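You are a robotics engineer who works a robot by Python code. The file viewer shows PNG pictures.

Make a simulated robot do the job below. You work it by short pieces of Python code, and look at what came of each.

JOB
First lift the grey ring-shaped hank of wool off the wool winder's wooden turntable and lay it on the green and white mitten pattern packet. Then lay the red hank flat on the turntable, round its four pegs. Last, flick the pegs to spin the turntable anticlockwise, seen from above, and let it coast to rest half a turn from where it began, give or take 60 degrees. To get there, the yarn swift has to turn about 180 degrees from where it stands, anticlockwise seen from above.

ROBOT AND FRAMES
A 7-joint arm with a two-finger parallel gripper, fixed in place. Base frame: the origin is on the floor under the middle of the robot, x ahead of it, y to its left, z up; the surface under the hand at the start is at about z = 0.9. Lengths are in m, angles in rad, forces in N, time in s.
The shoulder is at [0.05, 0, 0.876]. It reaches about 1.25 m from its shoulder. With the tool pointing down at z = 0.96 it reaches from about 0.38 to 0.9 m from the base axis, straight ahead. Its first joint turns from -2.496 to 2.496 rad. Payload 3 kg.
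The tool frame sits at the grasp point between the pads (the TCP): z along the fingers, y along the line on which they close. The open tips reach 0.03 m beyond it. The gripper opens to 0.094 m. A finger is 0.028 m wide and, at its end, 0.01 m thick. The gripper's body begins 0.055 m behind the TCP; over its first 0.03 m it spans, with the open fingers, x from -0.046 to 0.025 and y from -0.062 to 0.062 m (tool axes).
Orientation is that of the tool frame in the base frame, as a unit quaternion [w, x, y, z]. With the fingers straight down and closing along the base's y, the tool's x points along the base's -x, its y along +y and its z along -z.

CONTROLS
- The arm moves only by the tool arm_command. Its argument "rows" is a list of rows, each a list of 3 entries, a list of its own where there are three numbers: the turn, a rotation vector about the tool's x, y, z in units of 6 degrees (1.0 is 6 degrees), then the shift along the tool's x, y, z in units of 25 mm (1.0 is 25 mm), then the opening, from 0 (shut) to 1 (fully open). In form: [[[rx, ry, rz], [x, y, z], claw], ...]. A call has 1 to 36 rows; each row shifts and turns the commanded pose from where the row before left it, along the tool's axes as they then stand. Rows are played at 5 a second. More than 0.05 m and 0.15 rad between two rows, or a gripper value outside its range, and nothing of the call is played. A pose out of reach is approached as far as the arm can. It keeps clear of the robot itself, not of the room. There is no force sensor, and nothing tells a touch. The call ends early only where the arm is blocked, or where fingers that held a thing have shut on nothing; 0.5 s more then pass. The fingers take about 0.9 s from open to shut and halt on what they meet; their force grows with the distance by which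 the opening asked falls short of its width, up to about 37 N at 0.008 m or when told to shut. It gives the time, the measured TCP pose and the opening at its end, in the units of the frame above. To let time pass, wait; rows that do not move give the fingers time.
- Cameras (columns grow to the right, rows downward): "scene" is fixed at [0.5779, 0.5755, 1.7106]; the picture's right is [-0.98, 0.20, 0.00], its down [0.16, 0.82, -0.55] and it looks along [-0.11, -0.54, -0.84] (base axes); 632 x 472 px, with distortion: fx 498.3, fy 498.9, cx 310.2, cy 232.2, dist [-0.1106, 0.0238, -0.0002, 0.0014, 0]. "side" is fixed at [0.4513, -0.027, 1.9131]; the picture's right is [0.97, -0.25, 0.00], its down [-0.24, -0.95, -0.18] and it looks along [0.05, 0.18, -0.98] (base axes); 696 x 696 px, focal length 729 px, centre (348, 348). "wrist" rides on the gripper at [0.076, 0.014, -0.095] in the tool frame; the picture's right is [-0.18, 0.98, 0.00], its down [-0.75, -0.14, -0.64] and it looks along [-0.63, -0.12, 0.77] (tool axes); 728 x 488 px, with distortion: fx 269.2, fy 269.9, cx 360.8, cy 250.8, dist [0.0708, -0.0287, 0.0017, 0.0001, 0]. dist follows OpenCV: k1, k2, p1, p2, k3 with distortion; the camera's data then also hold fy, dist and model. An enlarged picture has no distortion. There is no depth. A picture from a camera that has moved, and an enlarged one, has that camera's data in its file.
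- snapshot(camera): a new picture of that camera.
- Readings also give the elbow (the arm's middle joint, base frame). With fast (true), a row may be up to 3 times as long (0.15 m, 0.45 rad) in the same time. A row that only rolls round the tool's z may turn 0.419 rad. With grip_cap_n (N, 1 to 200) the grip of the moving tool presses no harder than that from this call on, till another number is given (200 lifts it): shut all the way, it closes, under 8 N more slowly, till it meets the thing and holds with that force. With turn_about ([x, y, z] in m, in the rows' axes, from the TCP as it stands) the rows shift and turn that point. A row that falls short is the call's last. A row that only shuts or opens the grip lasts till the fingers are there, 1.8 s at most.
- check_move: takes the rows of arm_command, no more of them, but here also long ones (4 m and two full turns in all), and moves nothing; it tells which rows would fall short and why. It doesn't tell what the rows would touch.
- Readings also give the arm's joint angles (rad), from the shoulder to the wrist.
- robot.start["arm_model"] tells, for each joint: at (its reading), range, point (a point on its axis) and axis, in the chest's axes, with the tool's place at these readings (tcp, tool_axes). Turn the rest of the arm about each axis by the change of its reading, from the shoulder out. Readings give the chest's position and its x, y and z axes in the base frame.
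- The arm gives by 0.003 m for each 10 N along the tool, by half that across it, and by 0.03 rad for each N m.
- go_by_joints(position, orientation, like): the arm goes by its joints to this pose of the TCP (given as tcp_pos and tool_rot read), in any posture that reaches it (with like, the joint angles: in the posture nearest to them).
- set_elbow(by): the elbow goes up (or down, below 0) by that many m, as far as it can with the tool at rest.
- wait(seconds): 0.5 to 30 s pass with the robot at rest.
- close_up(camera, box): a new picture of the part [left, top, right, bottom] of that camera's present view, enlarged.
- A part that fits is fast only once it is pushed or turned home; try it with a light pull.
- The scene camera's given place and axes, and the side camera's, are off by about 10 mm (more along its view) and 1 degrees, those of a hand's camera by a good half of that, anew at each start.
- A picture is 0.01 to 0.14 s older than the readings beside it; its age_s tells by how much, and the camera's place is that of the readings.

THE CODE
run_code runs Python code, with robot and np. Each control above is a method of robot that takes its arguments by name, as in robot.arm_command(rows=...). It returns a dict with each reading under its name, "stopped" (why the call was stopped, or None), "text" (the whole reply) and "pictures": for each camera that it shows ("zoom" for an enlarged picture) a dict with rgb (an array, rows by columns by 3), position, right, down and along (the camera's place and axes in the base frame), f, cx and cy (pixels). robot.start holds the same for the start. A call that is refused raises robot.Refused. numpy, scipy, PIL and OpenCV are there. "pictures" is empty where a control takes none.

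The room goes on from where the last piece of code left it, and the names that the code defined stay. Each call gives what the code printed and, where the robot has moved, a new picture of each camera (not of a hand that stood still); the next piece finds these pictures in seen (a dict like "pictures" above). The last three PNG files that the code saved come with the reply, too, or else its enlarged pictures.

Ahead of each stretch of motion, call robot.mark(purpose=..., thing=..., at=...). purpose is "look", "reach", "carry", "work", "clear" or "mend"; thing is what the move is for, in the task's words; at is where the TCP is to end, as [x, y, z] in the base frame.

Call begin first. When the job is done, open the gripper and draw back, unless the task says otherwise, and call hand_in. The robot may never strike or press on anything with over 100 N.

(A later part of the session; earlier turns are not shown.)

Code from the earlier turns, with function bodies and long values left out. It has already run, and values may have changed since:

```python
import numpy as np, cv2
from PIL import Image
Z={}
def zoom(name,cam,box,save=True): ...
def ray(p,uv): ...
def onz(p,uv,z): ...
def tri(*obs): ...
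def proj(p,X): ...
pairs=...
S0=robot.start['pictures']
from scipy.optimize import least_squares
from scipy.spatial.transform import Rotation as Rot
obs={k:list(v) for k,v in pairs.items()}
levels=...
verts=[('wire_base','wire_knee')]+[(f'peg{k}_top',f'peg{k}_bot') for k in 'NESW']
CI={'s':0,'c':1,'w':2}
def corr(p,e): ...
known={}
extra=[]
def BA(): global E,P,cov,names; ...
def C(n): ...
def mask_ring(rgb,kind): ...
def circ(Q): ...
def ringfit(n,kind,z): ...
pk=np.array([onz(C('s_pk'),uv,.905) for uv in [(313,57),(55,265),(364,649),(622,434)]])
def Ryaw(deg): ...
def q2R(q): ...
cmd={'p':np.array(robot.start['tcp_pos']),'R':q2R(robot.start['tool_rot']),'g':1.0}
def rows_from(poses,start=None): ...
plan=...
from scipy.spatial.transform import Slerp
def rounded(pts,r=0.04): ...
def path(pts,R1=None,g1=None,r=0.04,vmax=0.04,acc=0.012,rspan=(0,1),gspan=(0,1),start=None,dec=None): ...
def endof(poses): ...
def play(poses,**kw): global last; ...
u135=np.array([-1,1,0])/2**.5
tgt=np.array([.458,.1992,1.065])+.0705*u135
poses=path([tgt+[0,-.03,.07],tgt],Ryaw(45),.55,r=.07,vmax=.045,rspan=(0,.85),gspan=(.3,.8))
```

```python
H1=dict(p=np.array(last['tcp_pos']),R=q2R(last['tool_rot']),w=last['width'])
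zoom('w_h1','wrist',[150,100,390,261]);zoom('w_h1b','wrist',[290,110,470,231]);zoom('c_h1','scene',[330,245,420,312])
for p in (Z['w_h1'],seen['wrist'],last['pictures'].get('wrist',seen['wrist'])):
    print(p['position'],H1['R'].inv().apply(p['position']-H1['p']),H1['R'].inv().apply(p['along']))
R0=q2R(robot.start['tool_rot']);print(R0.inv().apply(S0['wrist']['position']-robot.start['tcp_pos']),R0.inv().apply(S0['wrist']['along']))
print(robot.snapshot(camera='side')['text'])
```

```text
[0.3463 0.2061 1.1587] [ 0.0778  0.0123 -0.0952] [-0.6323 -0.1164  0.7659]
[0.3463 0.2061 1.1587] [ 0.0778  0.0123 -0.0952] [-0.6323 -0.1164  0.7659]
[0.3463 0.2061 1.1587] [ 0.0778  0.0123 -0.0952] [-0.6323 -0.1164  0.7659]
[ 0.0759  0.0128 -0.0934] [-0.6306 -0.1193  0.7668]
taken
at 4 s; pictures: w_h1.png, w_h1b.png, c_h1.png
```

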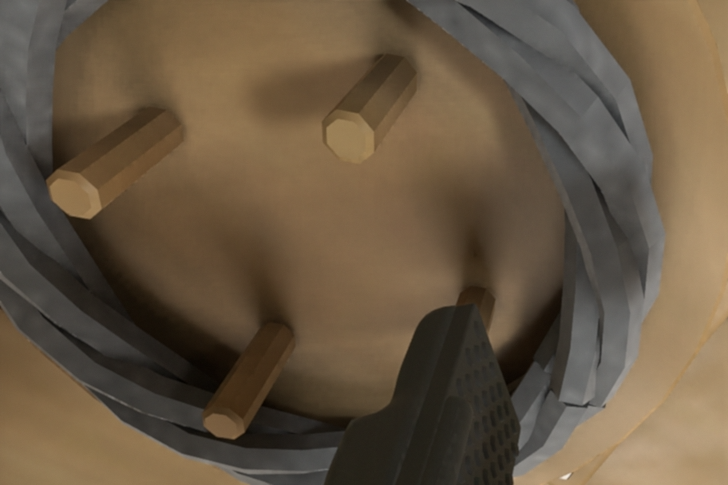

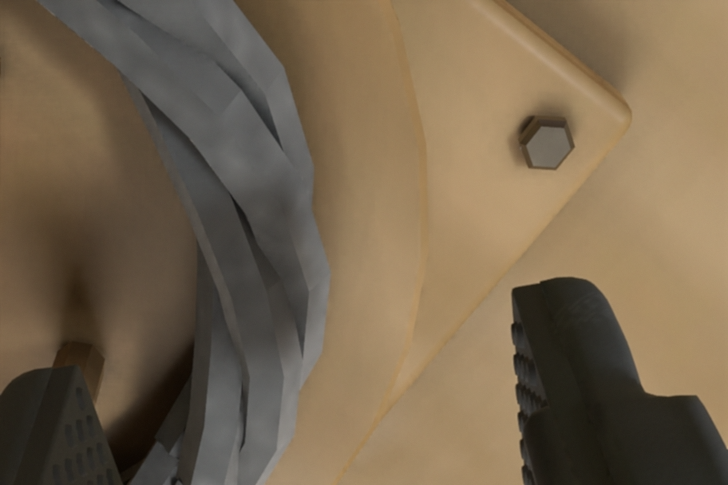

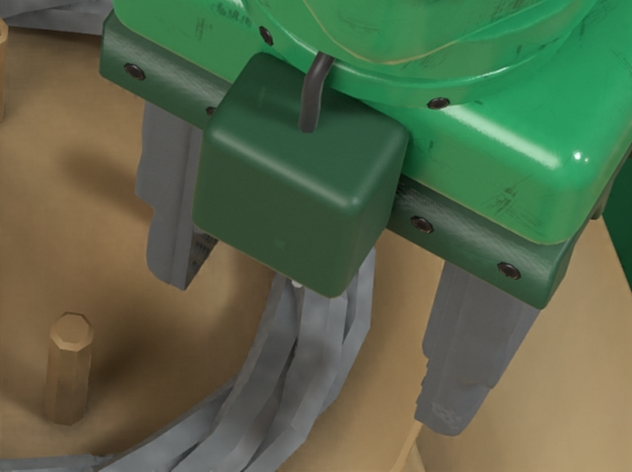

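```python
Z['w_full1']=seen['wrist']
obs['pegS_top'].append(('w_h1',(72.5,197)))
obs['pegW_top'].append(('w_h1',(347,139)))
obs['pegE_top'].append(('w_h1',(223,425)))
obs['boltNW'].append(('w_h1b',(548,147)))
zoom('w_h1c','wrist',[0,0,120,80]);zoom('w_h1d','wrist',[0,160,150,260]);zoom('s_h1','side',[215,215,335,335])
BA()
T=lambda H,x:H['p']+H['R'].apply(x)
for sx in(-1,1):
  for sy in(-1,1):
    X=T(H1,[sx*.014,sy*.0262,.03]);print(sx,sy,proj(C('c_h1'),X),proj(C('w_h1b'),X),proj(C('s_h1'),X))
```

```text
cost 12.073505788139167 189
[[ 0.0032  0.0051 -0.0004  0.0064  0.0034 -0.0074]
 [ 0.0031  0.0038  0.0166  0.0158  0.0002  0.0138]
 [ 0.0025  0.003  -0.0004 -0.0033 -0.0061  0.0009]]
pegN_top [0.4604 0.2354 1.0081] [0.0036 0.0037 0.0047] [(0.2, 0.2), (0.7, -0.1)]
pegE_top [0.5006 0.1956 1.0081] [0.0038 0.0037 0.0047] [(-0.3, 0.3), (0.0, -0.2), (-0.2, 0.1)]
pegS_top [0.4607 0.1552 1.0081] [0.0036 0.0035 0.0047] [(0.5, 0.4), (0.9, -0.0), (-0.1, -0.1)]
pegW_top [0.4204 0.195  1.0082] [0.0034 0.0034 0.0047] [(-0.0, 0.9), (-0.2, -0.7), (0.4, -0.1)]
pegN_bot [0.4603 0.2354 0.9698] [0.0036 0.0037 0.0048] [(0.2, -0.3), (-0.2, 0.0)]
pegE_bot [0.5006 0.1954 0.9698] [0.0038 0.0037 0.0048] [(-0.3, -0.8), (-0.3, 0.1)]
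pegS_bot [0.4607 0.155  0.9698] [0.0036 0.0035 0.0048] [(-0.3, -0.7), (-0.6, 0.2)]
pegW_bot [0.4203 0.1949 0.9698] [0.0034 0.0034 0.0048] [(0.3, -0.3), (-0.3, 0.5)]
boltNW [0.3847 0.3005 0.9237] [0.0034 0.0037 0.0049] [(0.1, -0.1), (0.4, -0.2), (-0.1, 0.3)]
boltSE [ 0.5372 -0.1098  0.9237] [0.0041 0.0036 0.0049] [(0.1, 1.0), (0.5, 0.6), (1.6, 0.9)]
mark [ 0.4617 -0.0736  1.043 ] [0.0036 0.0032 0.0048] [(0.2, -0.5), (0.4, -0.5), (-0.3, -0.1)]
wire_base [0.4612 0.0445 0.9178] [0.0036 0.0033 0.0052] [(0.2, 0.3), (0.3, -0.1)]
wire_knee [0.4612 0.0444 1.0525] [0.0036 0.0033 0.0048] [(-0.1, -0.3), (-0.1, 0.1)]
wire_top [0.469  0.0339 1.0623] [0.0036 0.0033 0.0048] [(-0.1, 0.0), (-0.1, 0.0)]
wire_end [0.4753 0.0441 1.0531] [0.0036 0.0033 0.0048] [(-0.4, 0.5), (-1.0, 0.4), (0.2, -0.0)]
pk1 [ 0.73   -0.0158  0.9087] [0.0051 0.0044 0.0051] [(-0.8, -0.3), (-0.4, 0.1), (-1.3, 0.0)]
pk2 [ 0.6411 -0.0551  0.9086] [0.0046 0.004  0.0051] [(0.4, -1.3), (-0.1, -1.0), (-0.3, -1.5)]
pk3 [ 0.684  -0.1525  0.9087] [0.0049 0.0041 0.0051] [(-0.5, 0.5), (-0.4, 0.5)]
pk4 [ 0.7728 -0.1131  0.9087] [0.0054 0.0045 0.0051] [(-0.2, -0.3), (-0.2, -0.4)]
red_seam [0.7897 0.305  0.9234] [0.0055 0.0052 0.0051] [(1.8, -0.3), (1.1, 0.1)]
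boltNE [0.5353 0.3011 0.9237] [0.0041 0.0042 0.0049] [(0.1, 0.7), (0.1, 0.5)]
shelf_top [0.7033 0.1538 1.3006] [0.0048 0.0043 0.0047] [(-1.1, 0.3), (-0.7, -0.1)]
shelf_bot [0.7028 0.1537 1.2836] [0.0048 0.0043 0.0047] [(1.5, -0.3), (1.0, 0.1)]
bJam [ 0.4581 -0.3366  0.9435] [0.0041 0.0031 0.0054] [(0.0, -0.4), (-0.4, -0.0)]
bJuice [ 0.4582 -0.3764  0.9435] [0.0042 0.0032 0.0054] [(-0.0, 0.2), (0.2, 0.0)]
bWool [ 0.4583 -0.4169  0.9435] [0.0042 0.0033 0.0054] [(-0.2, 0.4), (0.4, 0.2)]
bPrint [ 0.4584 -0.4572  0.9435] [0.0043 0.0033 0.0054] [(0.1, 0.1), (0.1, -0.1)]
slab1 [0.4336 0.4089 0.9061] [0.0038 0.0043 0.0051] [(0.2, 0.0), (0.1, -0.0)]
slab2 [0.465  0.4087 0.9066] [0.0039 0.0044 0.0051] [(-0.7, -0.0), (-0.3, 0.0)]
slab3 [0.4941 0.3993 0.906 ] [0.0041 0.0045 0.0051] [(-0.5, 0.0), (-0.2, 0.0)]
slab4 [0.5253 0.3991 0.9066] [0.0042 0.0046 0.0051] [(-0.4, 0.0), (-0.2, 0.0)]
-1 -1 [184.6676 287.7876] [129.7927 499.5758] [377.2191 336.41  ]
-1 1 [401.3853 409.3143] [493.9288 443.4959] [172.7836 215.9245]
1 -1 [249.5385 191.5573] [ 69.1998 327.861 ] [307.654  443.6153]
1 1 [463.8871 308.855 ] [478.406  256.1903] [102.558  321.9213]
at 4 s; pictures: w_h1c.png, w_h1d.png, s_h1.png
```

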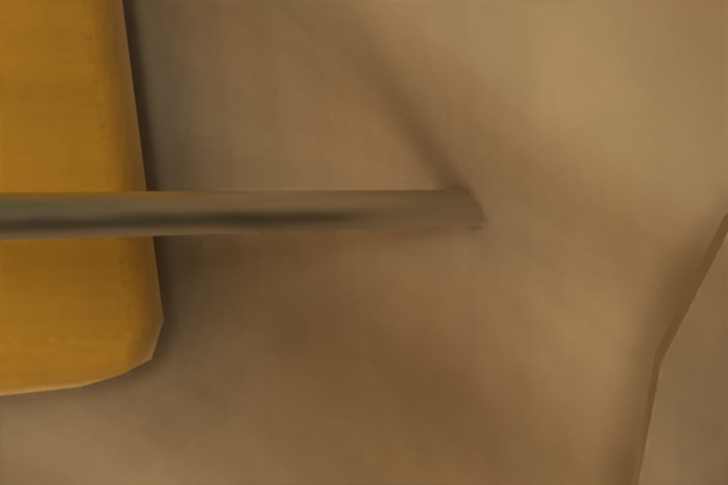

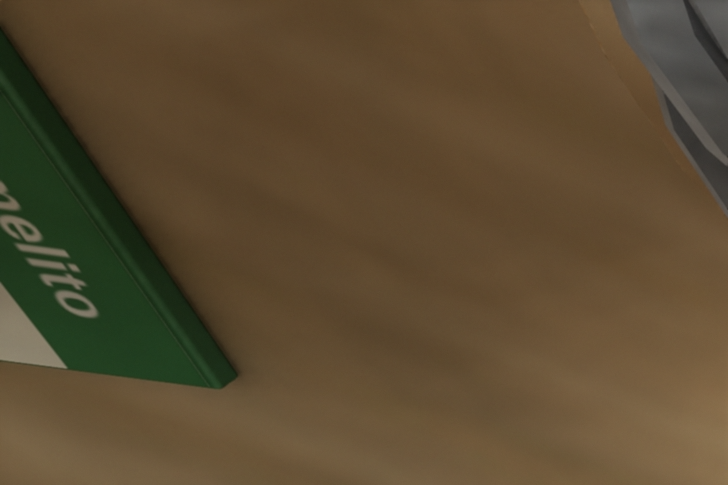

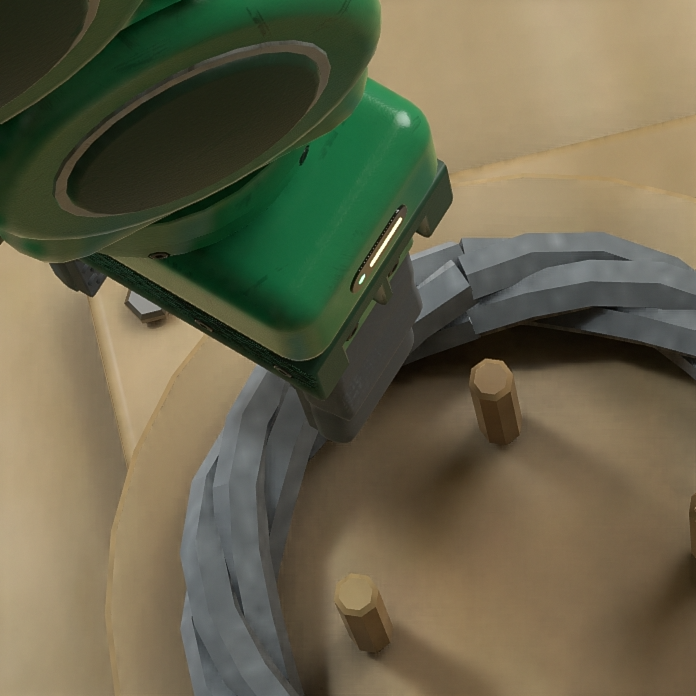

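```python
zoom('w_scrL','wrist',[150,330,280,417]);zoom('w_scrR','wrist',[430,300,590,407])
Image.fromarray(cv2.resize(S0['wrist']['rgb'][150:270,230:510],None,fx=4,fy=4,interpolation=cv2.INTER_CUBIC)).save('tips0.png')
```

```text
at 4 s; pictures: w_scrL.png, w_scrR.png, tips0.png
```

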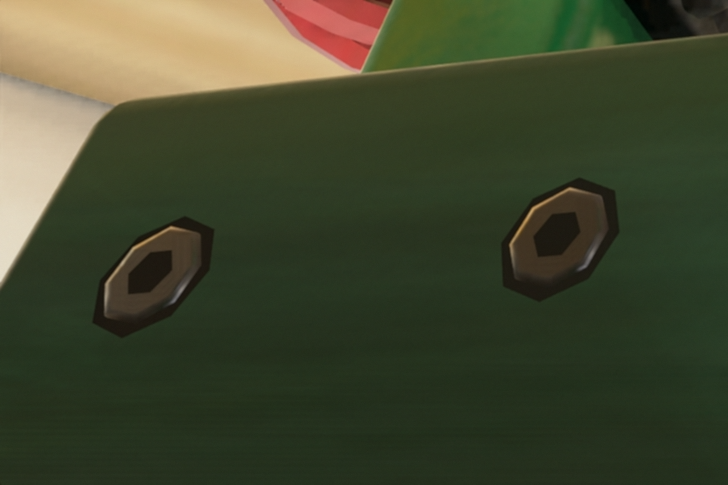

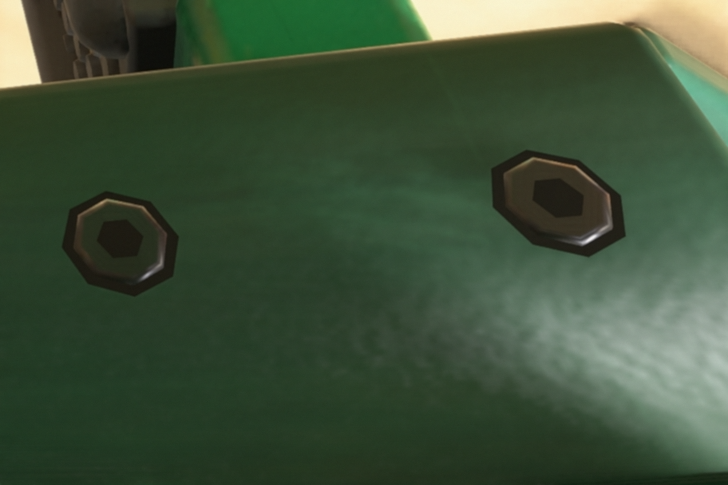

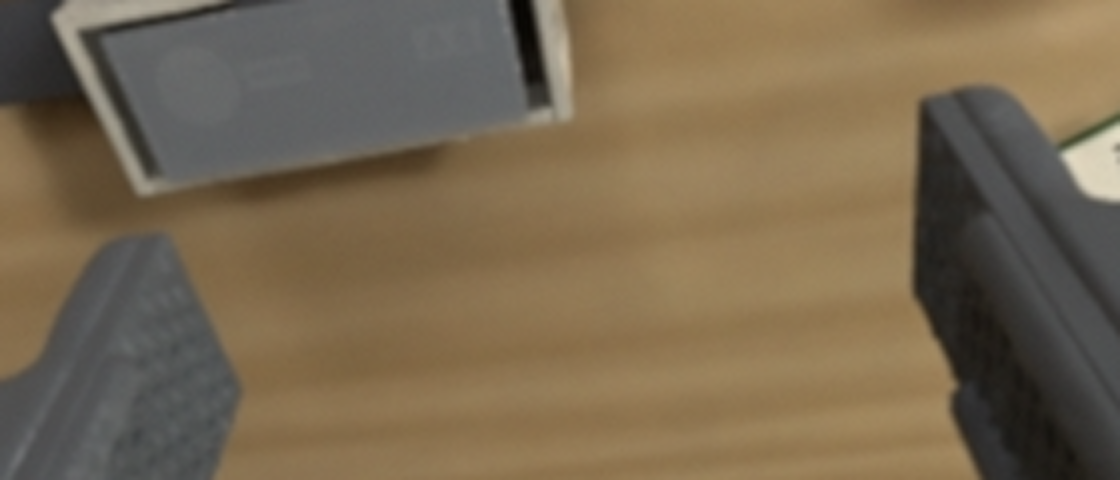

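```python
obs['pk1'].append(('w_h1d',(68,369)))
obs['wire_base'].append(('w_h1c',(469,207)))
def orth(p):
    M=np.stack([p['right'],p['down'],p['along']],1);U,_,Vt=np.linalg.svd(M);return U@Vt
HS={0:dict(p=np.array(robot.start['tcp_pos']),R=R0,w=.094,cam=S0['wrist']),1:dict(H1,cam=Z['w_h1'],w=.0525)}
hand_of={n:0 for n in ['w_win','w_scale','w_pk']};hand_of.update({n:1 for n in ['w_h1','w_h1b','w_h1c','w_h1d','w_scrL','w_scrR','c_h1','s_h1','w_full1']})
Rwc=Rot.concatenate([h['R'].inv()*Rot.from_matrix(orth(h['cam'])) for h in HS.values()]).mean();twc=np.array([.076,.014,-.095])
hobs=[('w_h1b',('tip',1,-1),(77,366)),('w_h1b',('tip',1,1),(512,289)),('c_h1',('tip',-1,-1),(184,291)),('c_h1',('tip',-1,1),(415,419)),
('w_win',('tip',1,1),(94,377)),('w_scale',('tip',1,-1),(291,481)),
('w_scrL',('s2',1,-1),(150,272)),('w_scrL',('s1',1,-1),(556,234)),('w_scrR',('s1',1,1),(120,238)),('w_scrR',('s2',1,1),(558,198)),
('c_h1',('s2',-1,-1),(134,72)),('c_h1',('s1',-1,1),(421,225)),('c_h1',('s2',-1,1),(509,271))]
def hpt(k,hp,w):
    a,dl,b,c1,c2,d,tz=hp;t,sx,sy=k
    return np.array([sx*a,sy*(w/2+dl),tz]) if t=='tip' else np.array([sx*b,sy*(c1 if t=='s1' else c2),d])
hp0=np.array([.01,.0005,.022,.022,.042,-.06,.03]);hps=np.array([.004,.001,.004,.01,.01,.01,.0006])
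def handpose(i,dh): return HS[i]['p']+dh[:3],Rot.from_rotvec(dh[3:])*HS[i]['R']
def camof(n,e,DH):
    p=Z[n]
    if n[0]=='w' and n in hand_of:
        t,R=handpose(hand_of[n],DH[hand_of[n]]);p=dict(p);p['position']=t+R.apply(twc);p['right'],p['down'],p['along']=(R*Rwc).as_matrix().T
    return corr(p,e[CI[n[0]]])
def BA(show=None):
    global E,P,DH,HP
    names=list(obs);nh=len(HS)
    X0=np.array([P[k] if k in P else tri(*[(Z[n],uv) for n,uv in obs[k]])[0] for k in names])
    sig=np.array([[.007,.007,.012,.012,.012,.012]]*2+[[.004,.004,.005,.007,.007,.007]])
    o=25+6*nh
    def res(x):
        e=x[:18].reshape(3,6);hp=x[18:25];dh=dict(zip(HS,x[25:o].reshape(-1,6)));X=dict(zip(names,x[o:].reshape(-1,3)))
        r=list((e/sig).ravel())+list((hp-hp0)/hps);Cc={}
        def cam(n):
            if n not in Cc:Cc[n]=camof(n,e,dh)
            return Cc[n]
        HPo={}
        for i,h in HS.items():
            t,R=HPo[i]=handpose(i,dh[i]);r+=list(dh[i][:3]/.0012)+list(dh[i][3:]/.003)
            r+=list((t+R.apply(twc)-h['cam']['position'])/.0012)+list(((R*Rwc)*Rot.from_matrix(orth(h['cam'])).inv()).as_rotvec()/.003)
        for k in names:
            for n,uv in obs[k]:
                r+=list((proj(cam(n),X[k])-uv)/max(1.0,Z[n]['f']*(0.0012 if n[0]=='w' else 0.0004)))
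        for n,k,uv in hobs:
            i=hand_of[n];t,R=HPo[i];r+=list((proj(cam(n),t+R.apply(hpt(k,hp,HS[i]['w'])))-uv)/(2.5 if k[0]=='tip' else 1.5))
        for L in levels:
            zs=np.array([X[k][2] for k in L]);r+=list((zs-zs.mean())/0.0003)
        for a,b in verts:r+=list((X[a][:2]-X[b][:2])/0.0004)
        return np.array(r)
    s=least_squares(res,np.r_[E.ravel(),hp0,np.zeros(6*nh),X0.ravel()],loss='soft_l1',x_scale=0.01)
    x=s.x;E=x[:18].reshape(3,6);HP=x[18:25];DH=dict(zip(HS,x[25:o].reshape(-1,6)));P=dict(zip(names,x[o:].reshape(-1,3)))
    sd=np.sqrt(np.diag(np.linalg.inv(s.jac.T@s.jac)))
    print('cost',s.cost,len(s.fun));print(E);print('hand',HP);print(DH)
    for i,k in enumerate(names):
        if show is None or k in show: print(k,P[k],sd[o+3*i:o+3+3*i],[tuple(np.round(proj(C(n),P[k])-uv,1).tolist()) for n,uv in obs[k]])
    for n,k,uv in hobs:
        i=hand_of[n];t,R=handpose(i,DH[i]);print(n,k,np.round(proj(C(n),t+R.apply(hpt(k,HP,HS[i]['w'])))-uv,1),end='; ')
def C(n): return camof(n,E,DH)
BA()
```

```text
cost 20.861957047449934 250
[[ 0.0013  0.0092  0.004   0.0049  0.0049 -0.0018]
 [ 0.0017  0.0021  0.024   0.0168  0.0029  0.0186]
 [-0.0007 -0.0017 -0.     -0.0016 -0.0139  0.003 ]]
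hand [ 0.0132  0.0013  0.0246  0.0217  0.0395 -0.065   0.0299]
{0: array([ 0.0004, -0.0007, -0.0007, -0.0001, -0.0003, -0.0005]), 1: array([-0.0003, -0.0009,  0.0002,  0.0013,  0.0004, -0.    ])}
pegN_top [0.4593 0.2306 1.0052] [0.0009 0.0013 0.0017] [(0.2, 0.1), (0.7, -0.3)]
pegE_top [0.4993 0.1907 1.0052] [0.0009 0.0012 0.0016] [(-0.1, 0.2), (-0.1, -0.4), (-0.1, -0.0)]
pegS_top [0.4592 0.1506 1.0052] [0.0008 0.0012 0.0016] [(0.6, 0.4), (0.9, -0.2), (0.1, -0.1)]
pegW_top [0.4192 0.1906 1.0052] [0.0008 0.0012 0.0016] [(-0.2, 0.6), (-0.1, -0.6), (0.2, -0.0)]
pegN_bot [0.4592 0.2305 0.9668] [0.0009 0.0013 0.0018] [(0.1, -0.3), (-0.2, 0.0)]
pegE_bot [0.4992 0.1904 0.9668] [0.0009 0.0013 0.0018] [(-0.2, -0.7), (-0.3, 0.1)]
pegS_bot [0.4591 0.1503 0.9668] [0.0009 0.0012 0.0018] [(-0.2, -0.5), (-0.6, 0.2)]
pegW_bot [0.419  0.1903 0.9668] [0.0009 0.0013 0.0018] [(0.2, -0.3), (-0.2, 0.6)]
boltNW [0.3843 0.2957 0.9207] [0.001  0.0015 0.0018] [(0.3, -0.0), (0.2, -0.3), (0.2, 0.2)]
boltSE [ 0.5339 -0.1143  0.9208] [0.0011 0.0014 0.0018] [(0.1, 1.0), (0.6, 0.8), (1.6, 0.9)]
mark [ 0.4588 -0.0776  1.0403] [0.0008 0.0012 0.0017] [(0.2, -0.7), (0.6, -0.7), (-0.5, -0.1)]
wire_base [0.4591 0.0401 0.915 ] [0.0009 0.0011 0.0018] [(0.3, -0.0), (0.4, 0.2), (-0.1, -0.2)]
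wire_knee [0.459  0.0401 1.0494] [0.0008 0.0011 0.0018] [(0.0, -0.1), (-0.1, 0.0)]
wire_top [0.4668 0.0296 1.0592] [0.0008 0.0012 0.0018] [(-0.0, 0.0), (-0.1, 0.0)]
wire_end [0.4731 0.0397 1.0501] [0.0008 0.0012 0.0017] [(-0.4, 0.4), (-0.9, 0.4), (0.2, 0.0)]
pk1 [ 0.7268 -0.0217  0.9059] [0.0015 0.0013 0.0018] [(-0.8, -0.0), (-0.2, 0.1), (-0.7, 0.4), (-0.1, 0.2)]
pk2 [ 0.6379 -0.0604  0.9058] [0.0012 0.0013 0.0018] [(0.5, -1.0), (-0.0, -0.9), (-0.2, -1.3)]
pk3 [ 0.6802 -0.1579  0.906 ] [0.0014 0.0015 0.0019] [(-0.4, 0.7), (-0.3, 0.7)]
pk4 [ 0.7689 -0.1191  0.9059] [0.0016 0.0015 0.0019] [(-0.2, -0.1), (-0.1, -0.2)]
red_seam [0.7881 0.298  0.9203] [0.0018 0.0017 0.0021] [(1.7, -0.2), (1.2, 0.1)]
boltNE [0.5344 0.2955 0.9209] [0.0011 0.0015 0.0018] [(0.1, 0.5), (0.0, 0.4)]
shelf_top [0.7011 0.1482 1.2969] [0.0015 0.0014 0.002 ] [(-1.2, 0.3), (-0.9, -0.1)]
shelf_bot [0.7005 0.1481 1.2799] [0.0014 0.0014 0.002 ] [(1.2, -0.3), (0.9, 0.1)]
bJam [ 0.4537 -0.3405  0.9406] [0.0012 0.0014 0.0023] [(-0.1, -0.4), (-0.4, 0.1)]
bJuice [ 0.4537 -0.3804  0.9406] [0.0012 0.0015 0.0024] [(-0.0, 0.2), (0.2, 0.0)]
bWool [ 0.4535 -0.4209  0.9406] [0.0013 0.0016 0.0024] [(-0.1, 0.3), (0.3, 0.2)]
bPrint [ 0.4534 -0.4613  0.9406] [0.0013 0.0018 0.0024] [(0.2, -0.0), (0.0, -0.3)]
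slab1 [0.4336 0.4036 0.903 ] [0.0011 0.0018 0.0021] [(0.1, 0.0), (0.0, -0.0)]
slab2 [0.4648 0.4032 0.9036] [0.0011 0.0018 0.0021] [(-0.8, -0.0), (-0.3, 0.0)]
slab3 [0.4939 0.3937 0.9029] [0.0012 0.0018 0.0021] [(-0.6, 0.0), (-0.2, 0.0)]
slab4 [0.525  0.3933 0.9035] [0.0012 0.0018 0.0021] [(-0.5, 0.0), (-0.2, 0.0)]
w_h1b ('tip', 1, -1) [ 1.6 -0.5]; w_h1b ('tip', 1, 1) [0.3 0.4]; c_h1 ('tip', -1, -1) [ 0.1 -0.3]; c_h1 ('tip', -1, 1) [ 0.1 -0.5]; w_win ('tip', 1, 1) [0.9 0.2]; w_scale ('tip', 1, -1) [-0.7 -1.6]; w_scrL ('s2', 1, -1) [-0.2  0.2]; w_scrL ('s1', 1, -1) [0.2 0.3]; w_scrR ('s1', 1, 1) [0.  0.2]; w_scrR ('s2', 1, 1) [-0.3 -0.7]; c_h1 ('s2', -1, -1) [-0.1 -0.4]; c_h1 ('s1', -1, 1) [0.7 0.1]; c_h1 ('s2', -1, 1) [-0.3  0.6];
at 4 s; pictures: none, as the robot has not moved
```

```python
TT=np.mean([P[f'peg{k}_top'] for k in 'NESW'],0)[:2]
f=[ringfit(n,'grey',.978) for n in('s_tt','c_tt')];print(f);GC=np.mean([x[0] for y in f for x in y],0)
f=[ringfit(n,'red',.911) for n in('s_red','c_red')];print(f);RC=np.mean([x[0] for y in f for x in y],0)
pk=np.array([onz(C('s_pk'),uv,.906) for uv in [(313,57),(55,265),(364,649),(622,434)]]);PK=pk.mean(0)[:2]
print(TT,GC,RC,PK)
tg=np.r_[GC,1.0005]+.070*u135
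off=np.array([.001,.001,-.0005])   # hand sits about this far off its commanded pose
robot.mark(purpose='reach',thing='grey hank of wool',at=tg.tolist())
poses=path([tg-off+[0,0,.04],tg-off],r=.015,vmax=.025,acc=.008)
poses.append((poses[-1][0],poses[-1][1],0.0))
play(poses);
zoom('w_g','wrist',[200,40,520,254]);zoom('c_g','scene',[270,225,430,345]);
```

```text
[[(array([0.4588, 0.1916]), np.float64(0.0802), np.float64(0.001)), (array([0.4588, 0.192 ]), np.float64(0.0603), np.float64(0.0015))], [(array([0.4584, 0.1898]), np.float64(0.0804), np.float64(0.0008)), (array([0.458 , 0.1906]), np.float64(0.0596), np.float64(0.0015))]]
[[(array([0.7265, 0.2589]), np.float64(0.0804), np.float64(0.0012)), (array([0.7266, 0.2584]), np.float64(0.0597), np.float64(0.001))], [(array([0.7259, 0.2565]), np.float64(0.081), np.float64(0.0007)), (array([0.7253, 0.2575]), np.float64(0.0589), np.float64(0.0007))]]
[0.4593 0.1906] [0.4585 0.191 ] [0.7261 0.2578] [ 0.6972 -0.0758]
7 rows; time_s: 6.7
tcp_pos: [0.4106, 0.2399, 0.9996]
tool_rot: [0.0, -0.382, 0.924, -0.001]
width: 0.0172
joint angles: [-0.497, 0.042, -0.206, 0.538, 0.522, 0.307, -0.565]
elbow: [0.2234, 0.1977, 1.4284]
joints allow a turn about the tool's z of: [1.222, -3.491]
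chest position: [-0.0002, -0.0004, 0.9615]
chest axes: [[1.0, 0.0004, -0.0001], [-0.0004, 1.0, 0.0], [0.0001, 0.0, 1.0]] | stopped: None
err mm [ 2.6  0.4 -1.4] rot deg [-0.11 -0.04 -0.08]
at 7 s; pictures: scene, wrist, side, w_g.png, c_g.png
```

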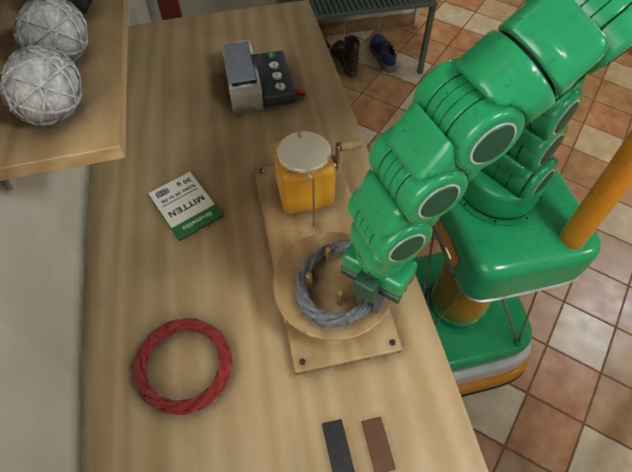

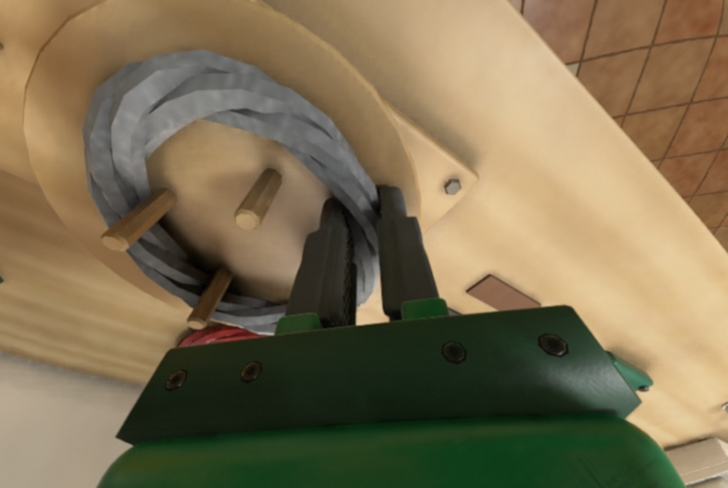

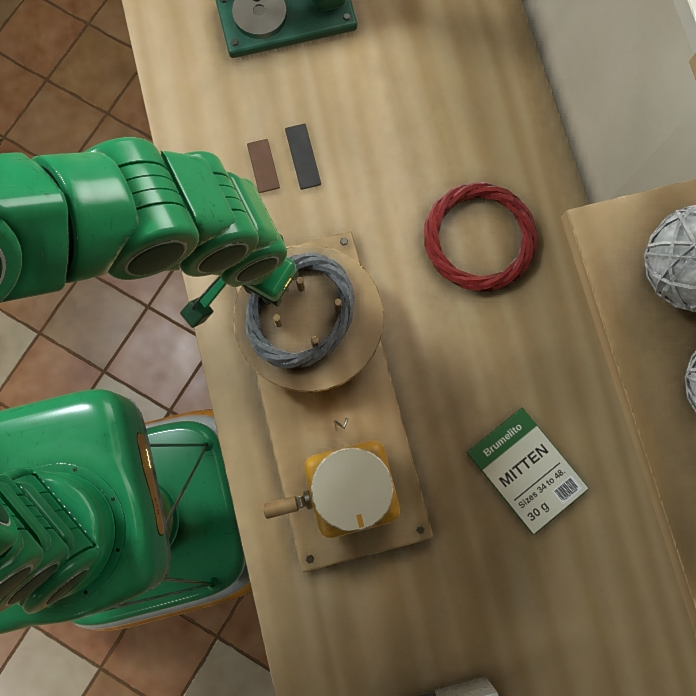

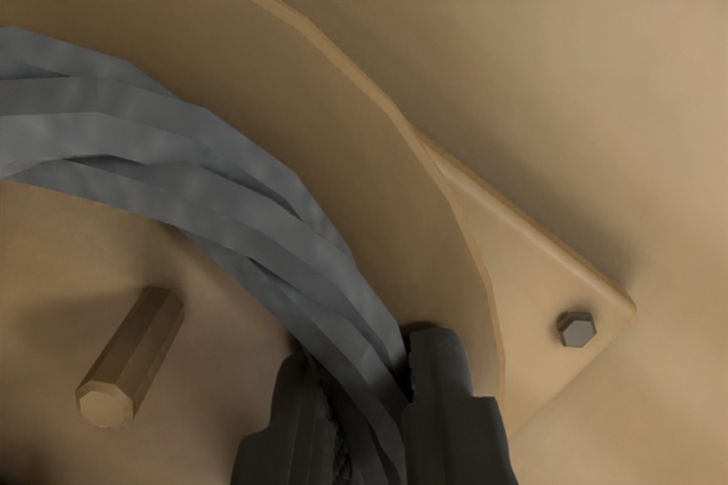

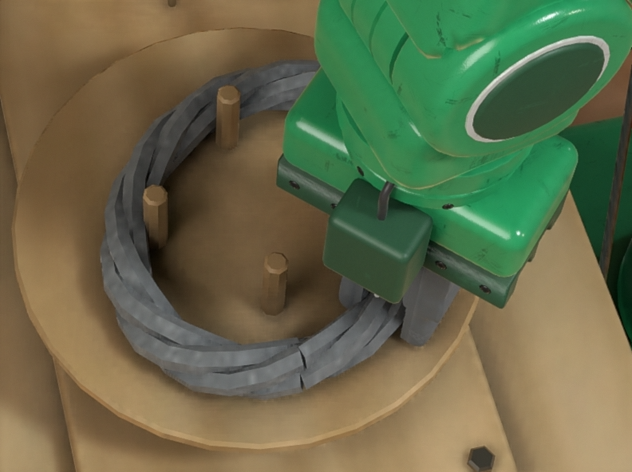

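```python
zoom('s_g','side',[215,225,405,415],False)
t=cmd['p']+[0,0,.075]-.018*u135
robot.mark(purpose='carry',thing='grey hank of wool',at=[*(PK+.064*u135[:2]),.94])
play(path([cmd['p']+[0,0,.025]-.008*u135,t],r=.02,vmax=.02,acc=.008));
zoom('s_l','side',[215,225,405,415]);zoom('c_l','scene',[255,210,415,360]);
```

```text
7 rows; time_s: 8.4
tcp_pos: [0.4212, 0.2267, 1.0753]
tool_rot: [-0.001, -0.382, 0.924, -0.001]
width: 0.0119
joint angles: [-0.396, 0.014, -0.225, 0.492, 0.492, 0.389, -0.574]
elbow: [0.1994, 0.1793, 1.4666]
joints allow a turn about the tool's z of: [0.873, -3.491]
chest position: [-0.0003, -0.0004, 0.9615]
chest axes: [[1.0, 0.0004, 0.0], [-0.0004, 1.0, -0.0001], [0.0, 0.0001, 1.0]] | stopped: None
err mm [ 0.5 -0.1 -0.7] rot deg [-0.15  0.06 -0.08]
at 8 s; pictures: scene, wrist, side, s_l.png, c_l.png
```

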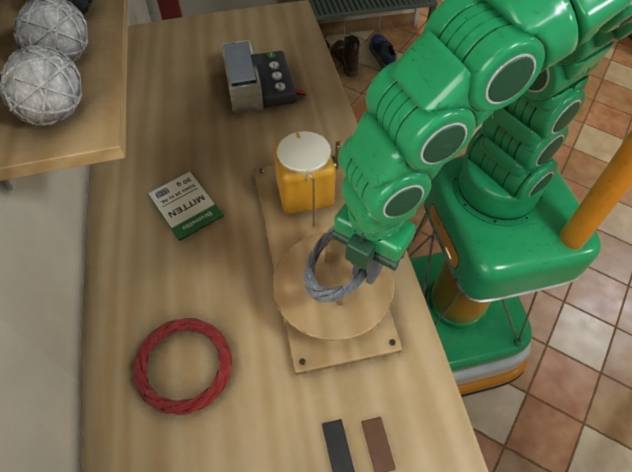

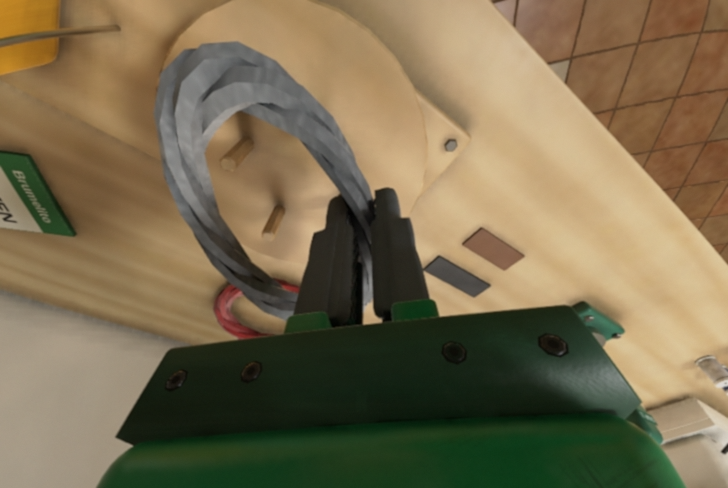

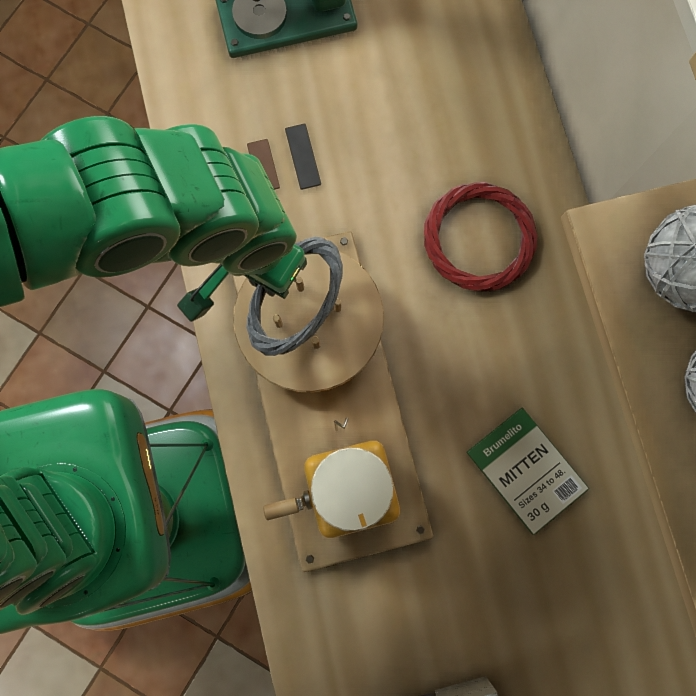

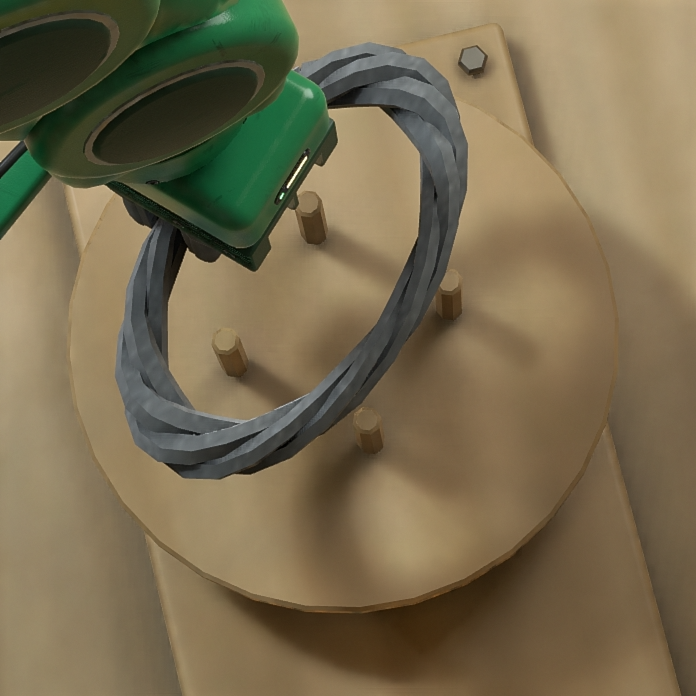

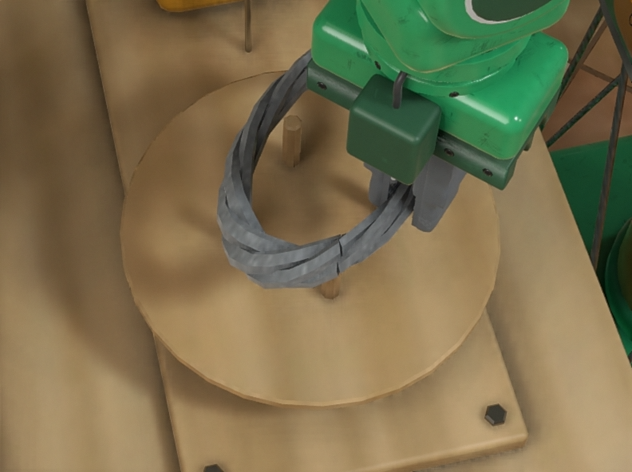

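```python
def overlay(n,curves,name):
    im=Z[n]['rgb'].copy();p=C(n)
    for cv in curves:
        for X in cv:
            u=proj(p,X)
            if np.all(np.abs(u)<5000):cv2.circle(im,(int(round(u[0])),int(round(u[1]))),2,(255,255,0),-1)
    Image.fromarray(im).save(name+'.png')
v135=np.array([-1,-1,0])/2**.5
th=np.linspace(0,2*np.pi,60)
def ringpts(tcp,s,dz=-.022):
    c=np.array(tcp)+[0,0,dz]-.07*s*u135
    return c+.07*s*np.outer(np.cos(th),u135)+.07*np.outer(np.sin(th),v135)
Z['w_l']=seen['wrist']
for n in('s_l','c_l','w_l'):overlay(n,[ringpts(last['tcp_pos'],.6)],'o_'+n)
```

```text
at 8 s; pictures: o_s_l.png, o_c_l.png, o_w_l.png
```

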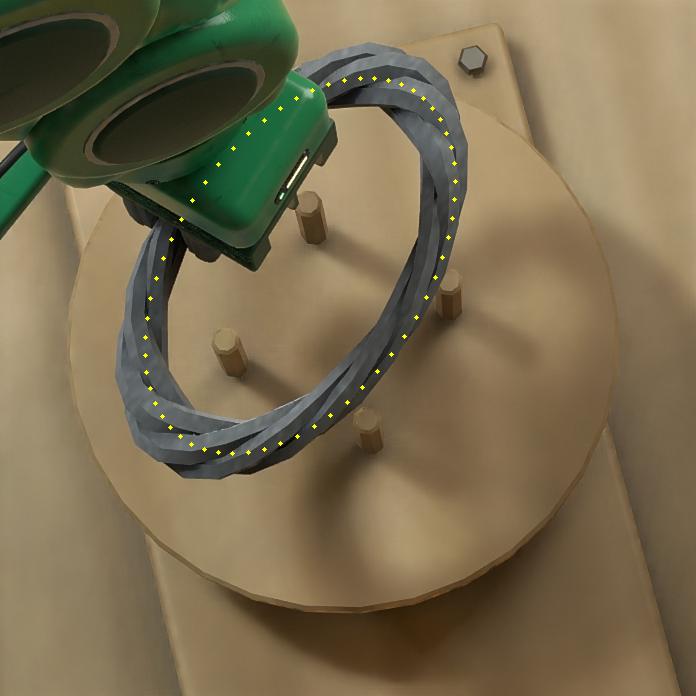

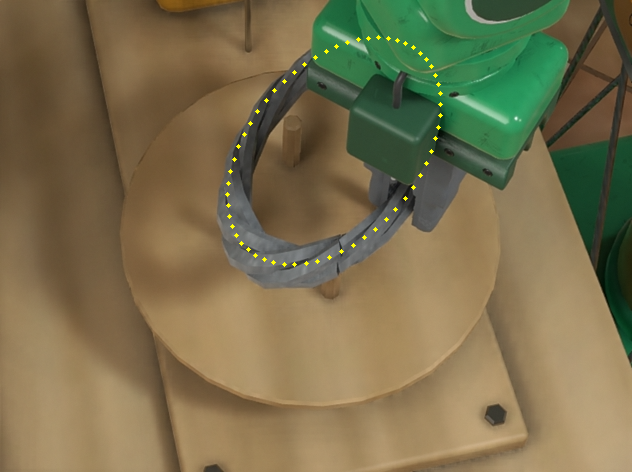

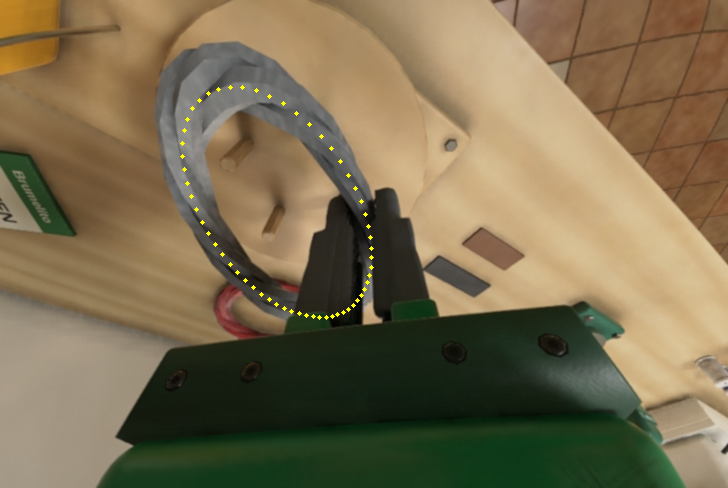

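```python
tp=np.r_[PK,.940]+.068*u135
poses=path([[.60,.20,1.072],tp-off+[0,0,.05],tp-off+[0,0,.015]],r=[.09,.035],vmax=.04,acc=.009)
play(poses,grip_cap_n=9);
zoom('s_p','side',[430,370,630,570]);zoom('c_p','scene',[110,135,270,265]);
```

```text
16 rows; time_s: 12.1
tcp_pos: [0.6486, -0.0284, 0.9555]
tool_rot: [-0.002, -0.382, 0.924, 0.0]
width: 0.0123
joint angles: [0.112, 0.183, -0.072, 0.403, 0.145, 0.328, -0.902]
elbow: [0.4531, -0.0048, 1.3744]
joints allow a turn about the tool's z of: [4.189, -2.443]
chest position: [-0.0002, -0.0004, 0.9615]
chest axes: [[1.0, 0.0004, -0.0001], [-0.0004, 1.0, 0.0], [0.0001, 0.0, 1.0]] | stopped: None
err mm [0.5 0.3 0. ] rot deg [-0.09  0.21 -0.08]
at 12 s; pictures: scene, wrist, side, s_p.png, c_p.png
```

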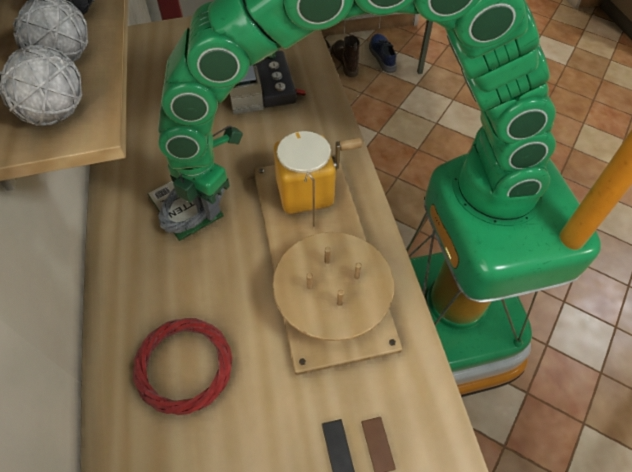

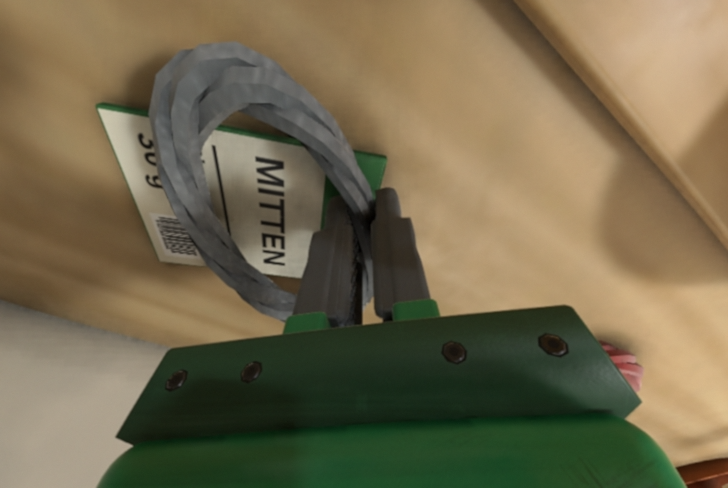

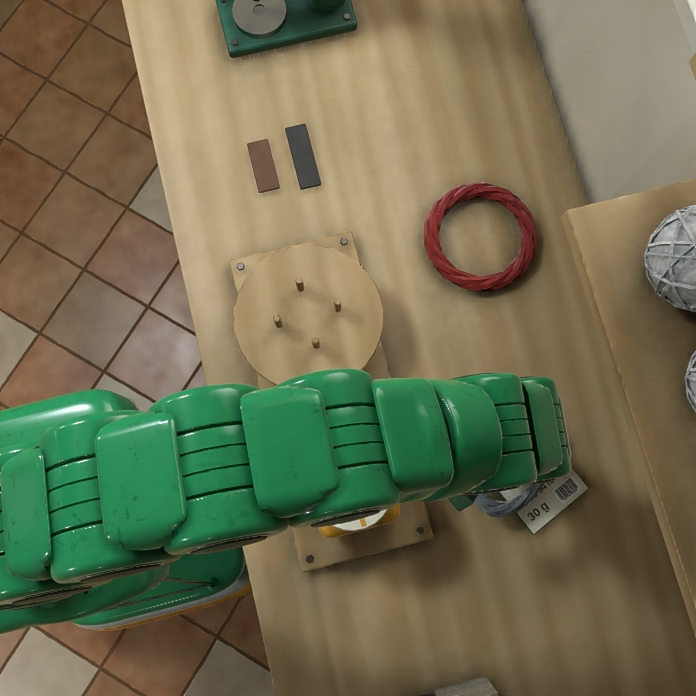

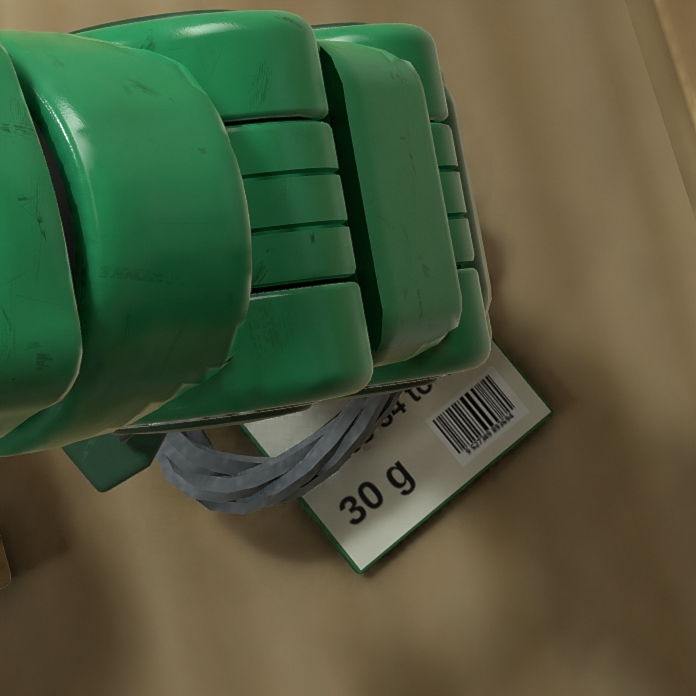

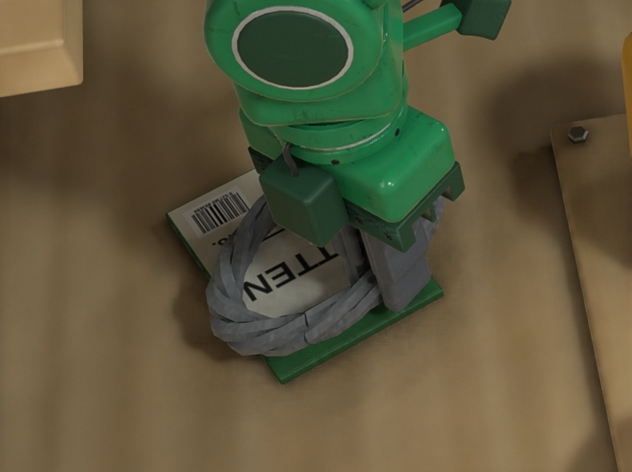

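```python
tp=np.r_[PK,.9425]+.064*u135
poses=path([tp-[.0005,.0005,0]],vmax=.008,acc=.004)
poses=[(p,R,.17) for p,R,g in poses]
play(poses);
import time
for i in range(3):
    r=robot.snapshot(camera='wrist');print({k:v for k,v in r.items() if k!='pictures'})
    Image.fromarray(r['pictures']['wrist']['rgb']).save(f'w{i}.png');time.sleep(.5)
```

```text
4 rows; time_s: 13.2
tcp_pos: [0.6538, -0.0309, 0.9439]
tool_rot: [0.0, -0.382, 0.924, 0.0]
width: 0.0185
joint angles: [0.113, 0.188, -0.07, 0.403, 0.141, 0.321, -0.902]
elbow: [0.4557, -0.0054, 1.3701]
joints allow a turn about the tool's z of: [4.189, -2.443]
chest position: [-0.0003, -0.0004, 0.9615]
chest axes: [[1.0, 0.0004, 0.0], [-0.0004, 1.0, 0.0], [0.0, 0.0, 1.0]] | stopped: None
err mm [2.4 0.1 1.4] rot deg [ 0.    0.   -0.08]
{'stopped': None, 'text': 'taken', 'taken': ''}
{'stopped': None, 'text': 'taken', 'taken': ''}
{'stopped': None, 'text': 'taken', 'taken': ''}
at 13 s; pictures: scene, wrist, side, w0.png, w1.png, w2.png
```

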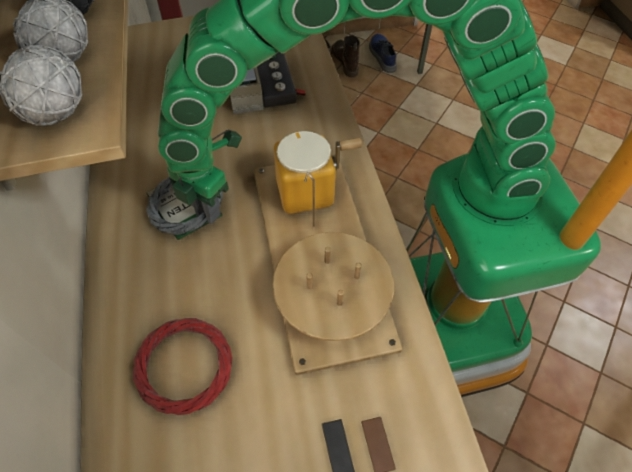

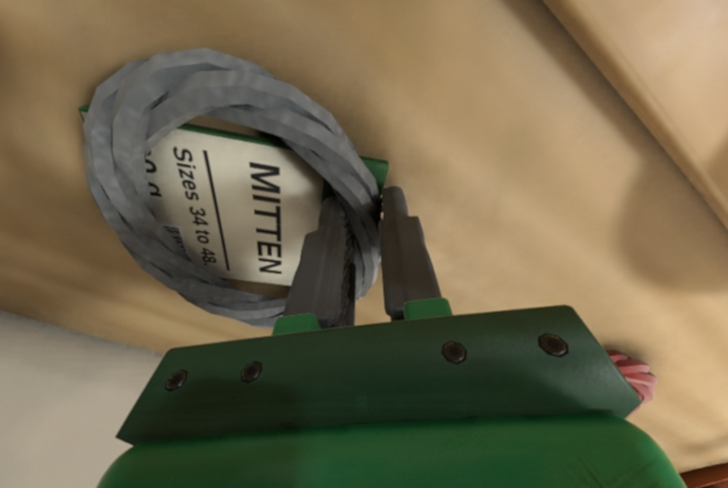

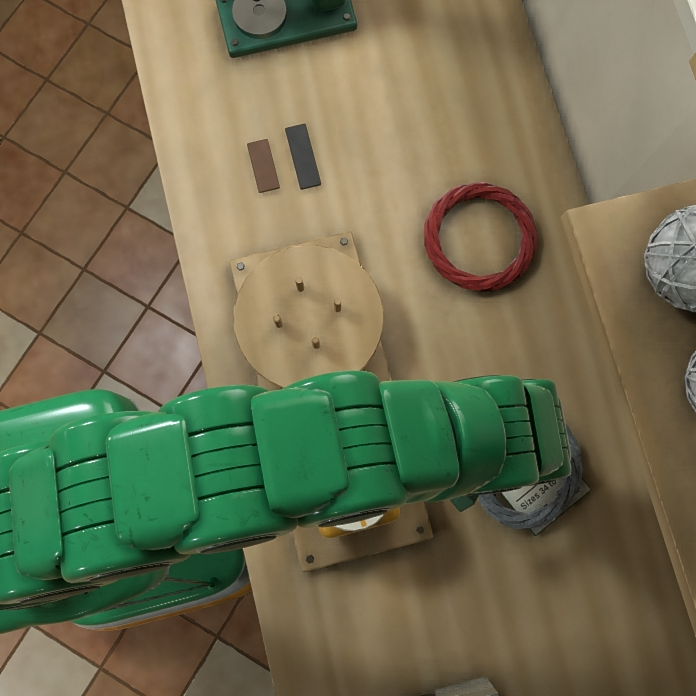

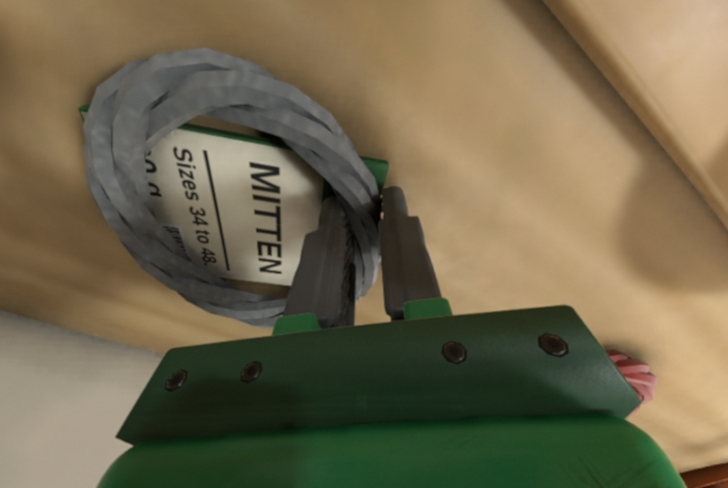

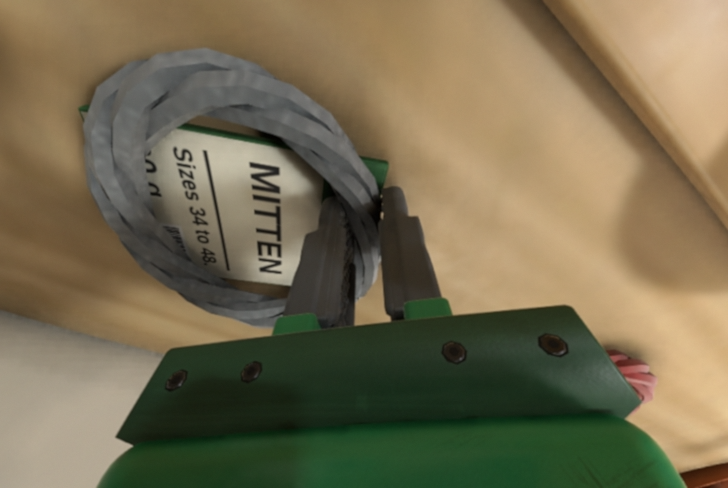

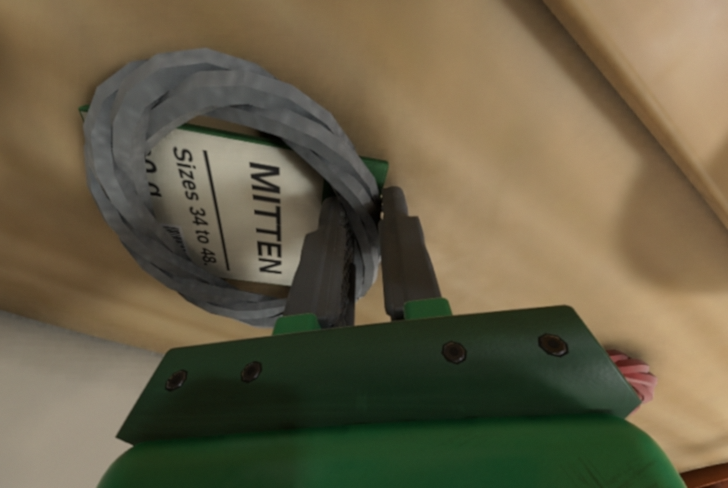

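```python
def newhand(names,w=None):
    i=max(HS)+1
    wn=[n for n in names if n[0]=='w'][0]
    HS[i]=dict(p=np.array(last['tcp_pos']),R=q2R(last['tool_rot']),w=w or last['width'],cam=Z[wn])
    R2=Rot.from_matrix(orth(Z[wn]))*Rwc.inv();dr=(R2*HS[i]['R'].inv()).as_rotvec()/2
    R=Rot.from_rotvec(dr)*HS[i]['R']
    DH[i]=np.r_[(Z[wn]['position']-R.apply(twc)-HS[i]['p'])/2,dr]
    for n in names:hand_of[n]=i
    return i
zoom('w_p2','wrist',[20,30,480,338]);zoom('c_p2','scene',[130,160,250,250]);zoom('s_p2','side',[465,410,605,550])
i=newhand(['w_p2','c_p2','s_p2']);t,R=handpose(i,DH[i]);print(t)
for n in('w_p2','c_p2','s_p2'):overlay(n,[ringpts(t,.9,-.0235),[P[k] for k in('pk1','pk2','pk3','pk4')]],n)
```

```text
[ 0.6528 -0.0314  0.9441]
at 13 s; pictures: w_p2.png, c_p2.png, s_p2.png
```

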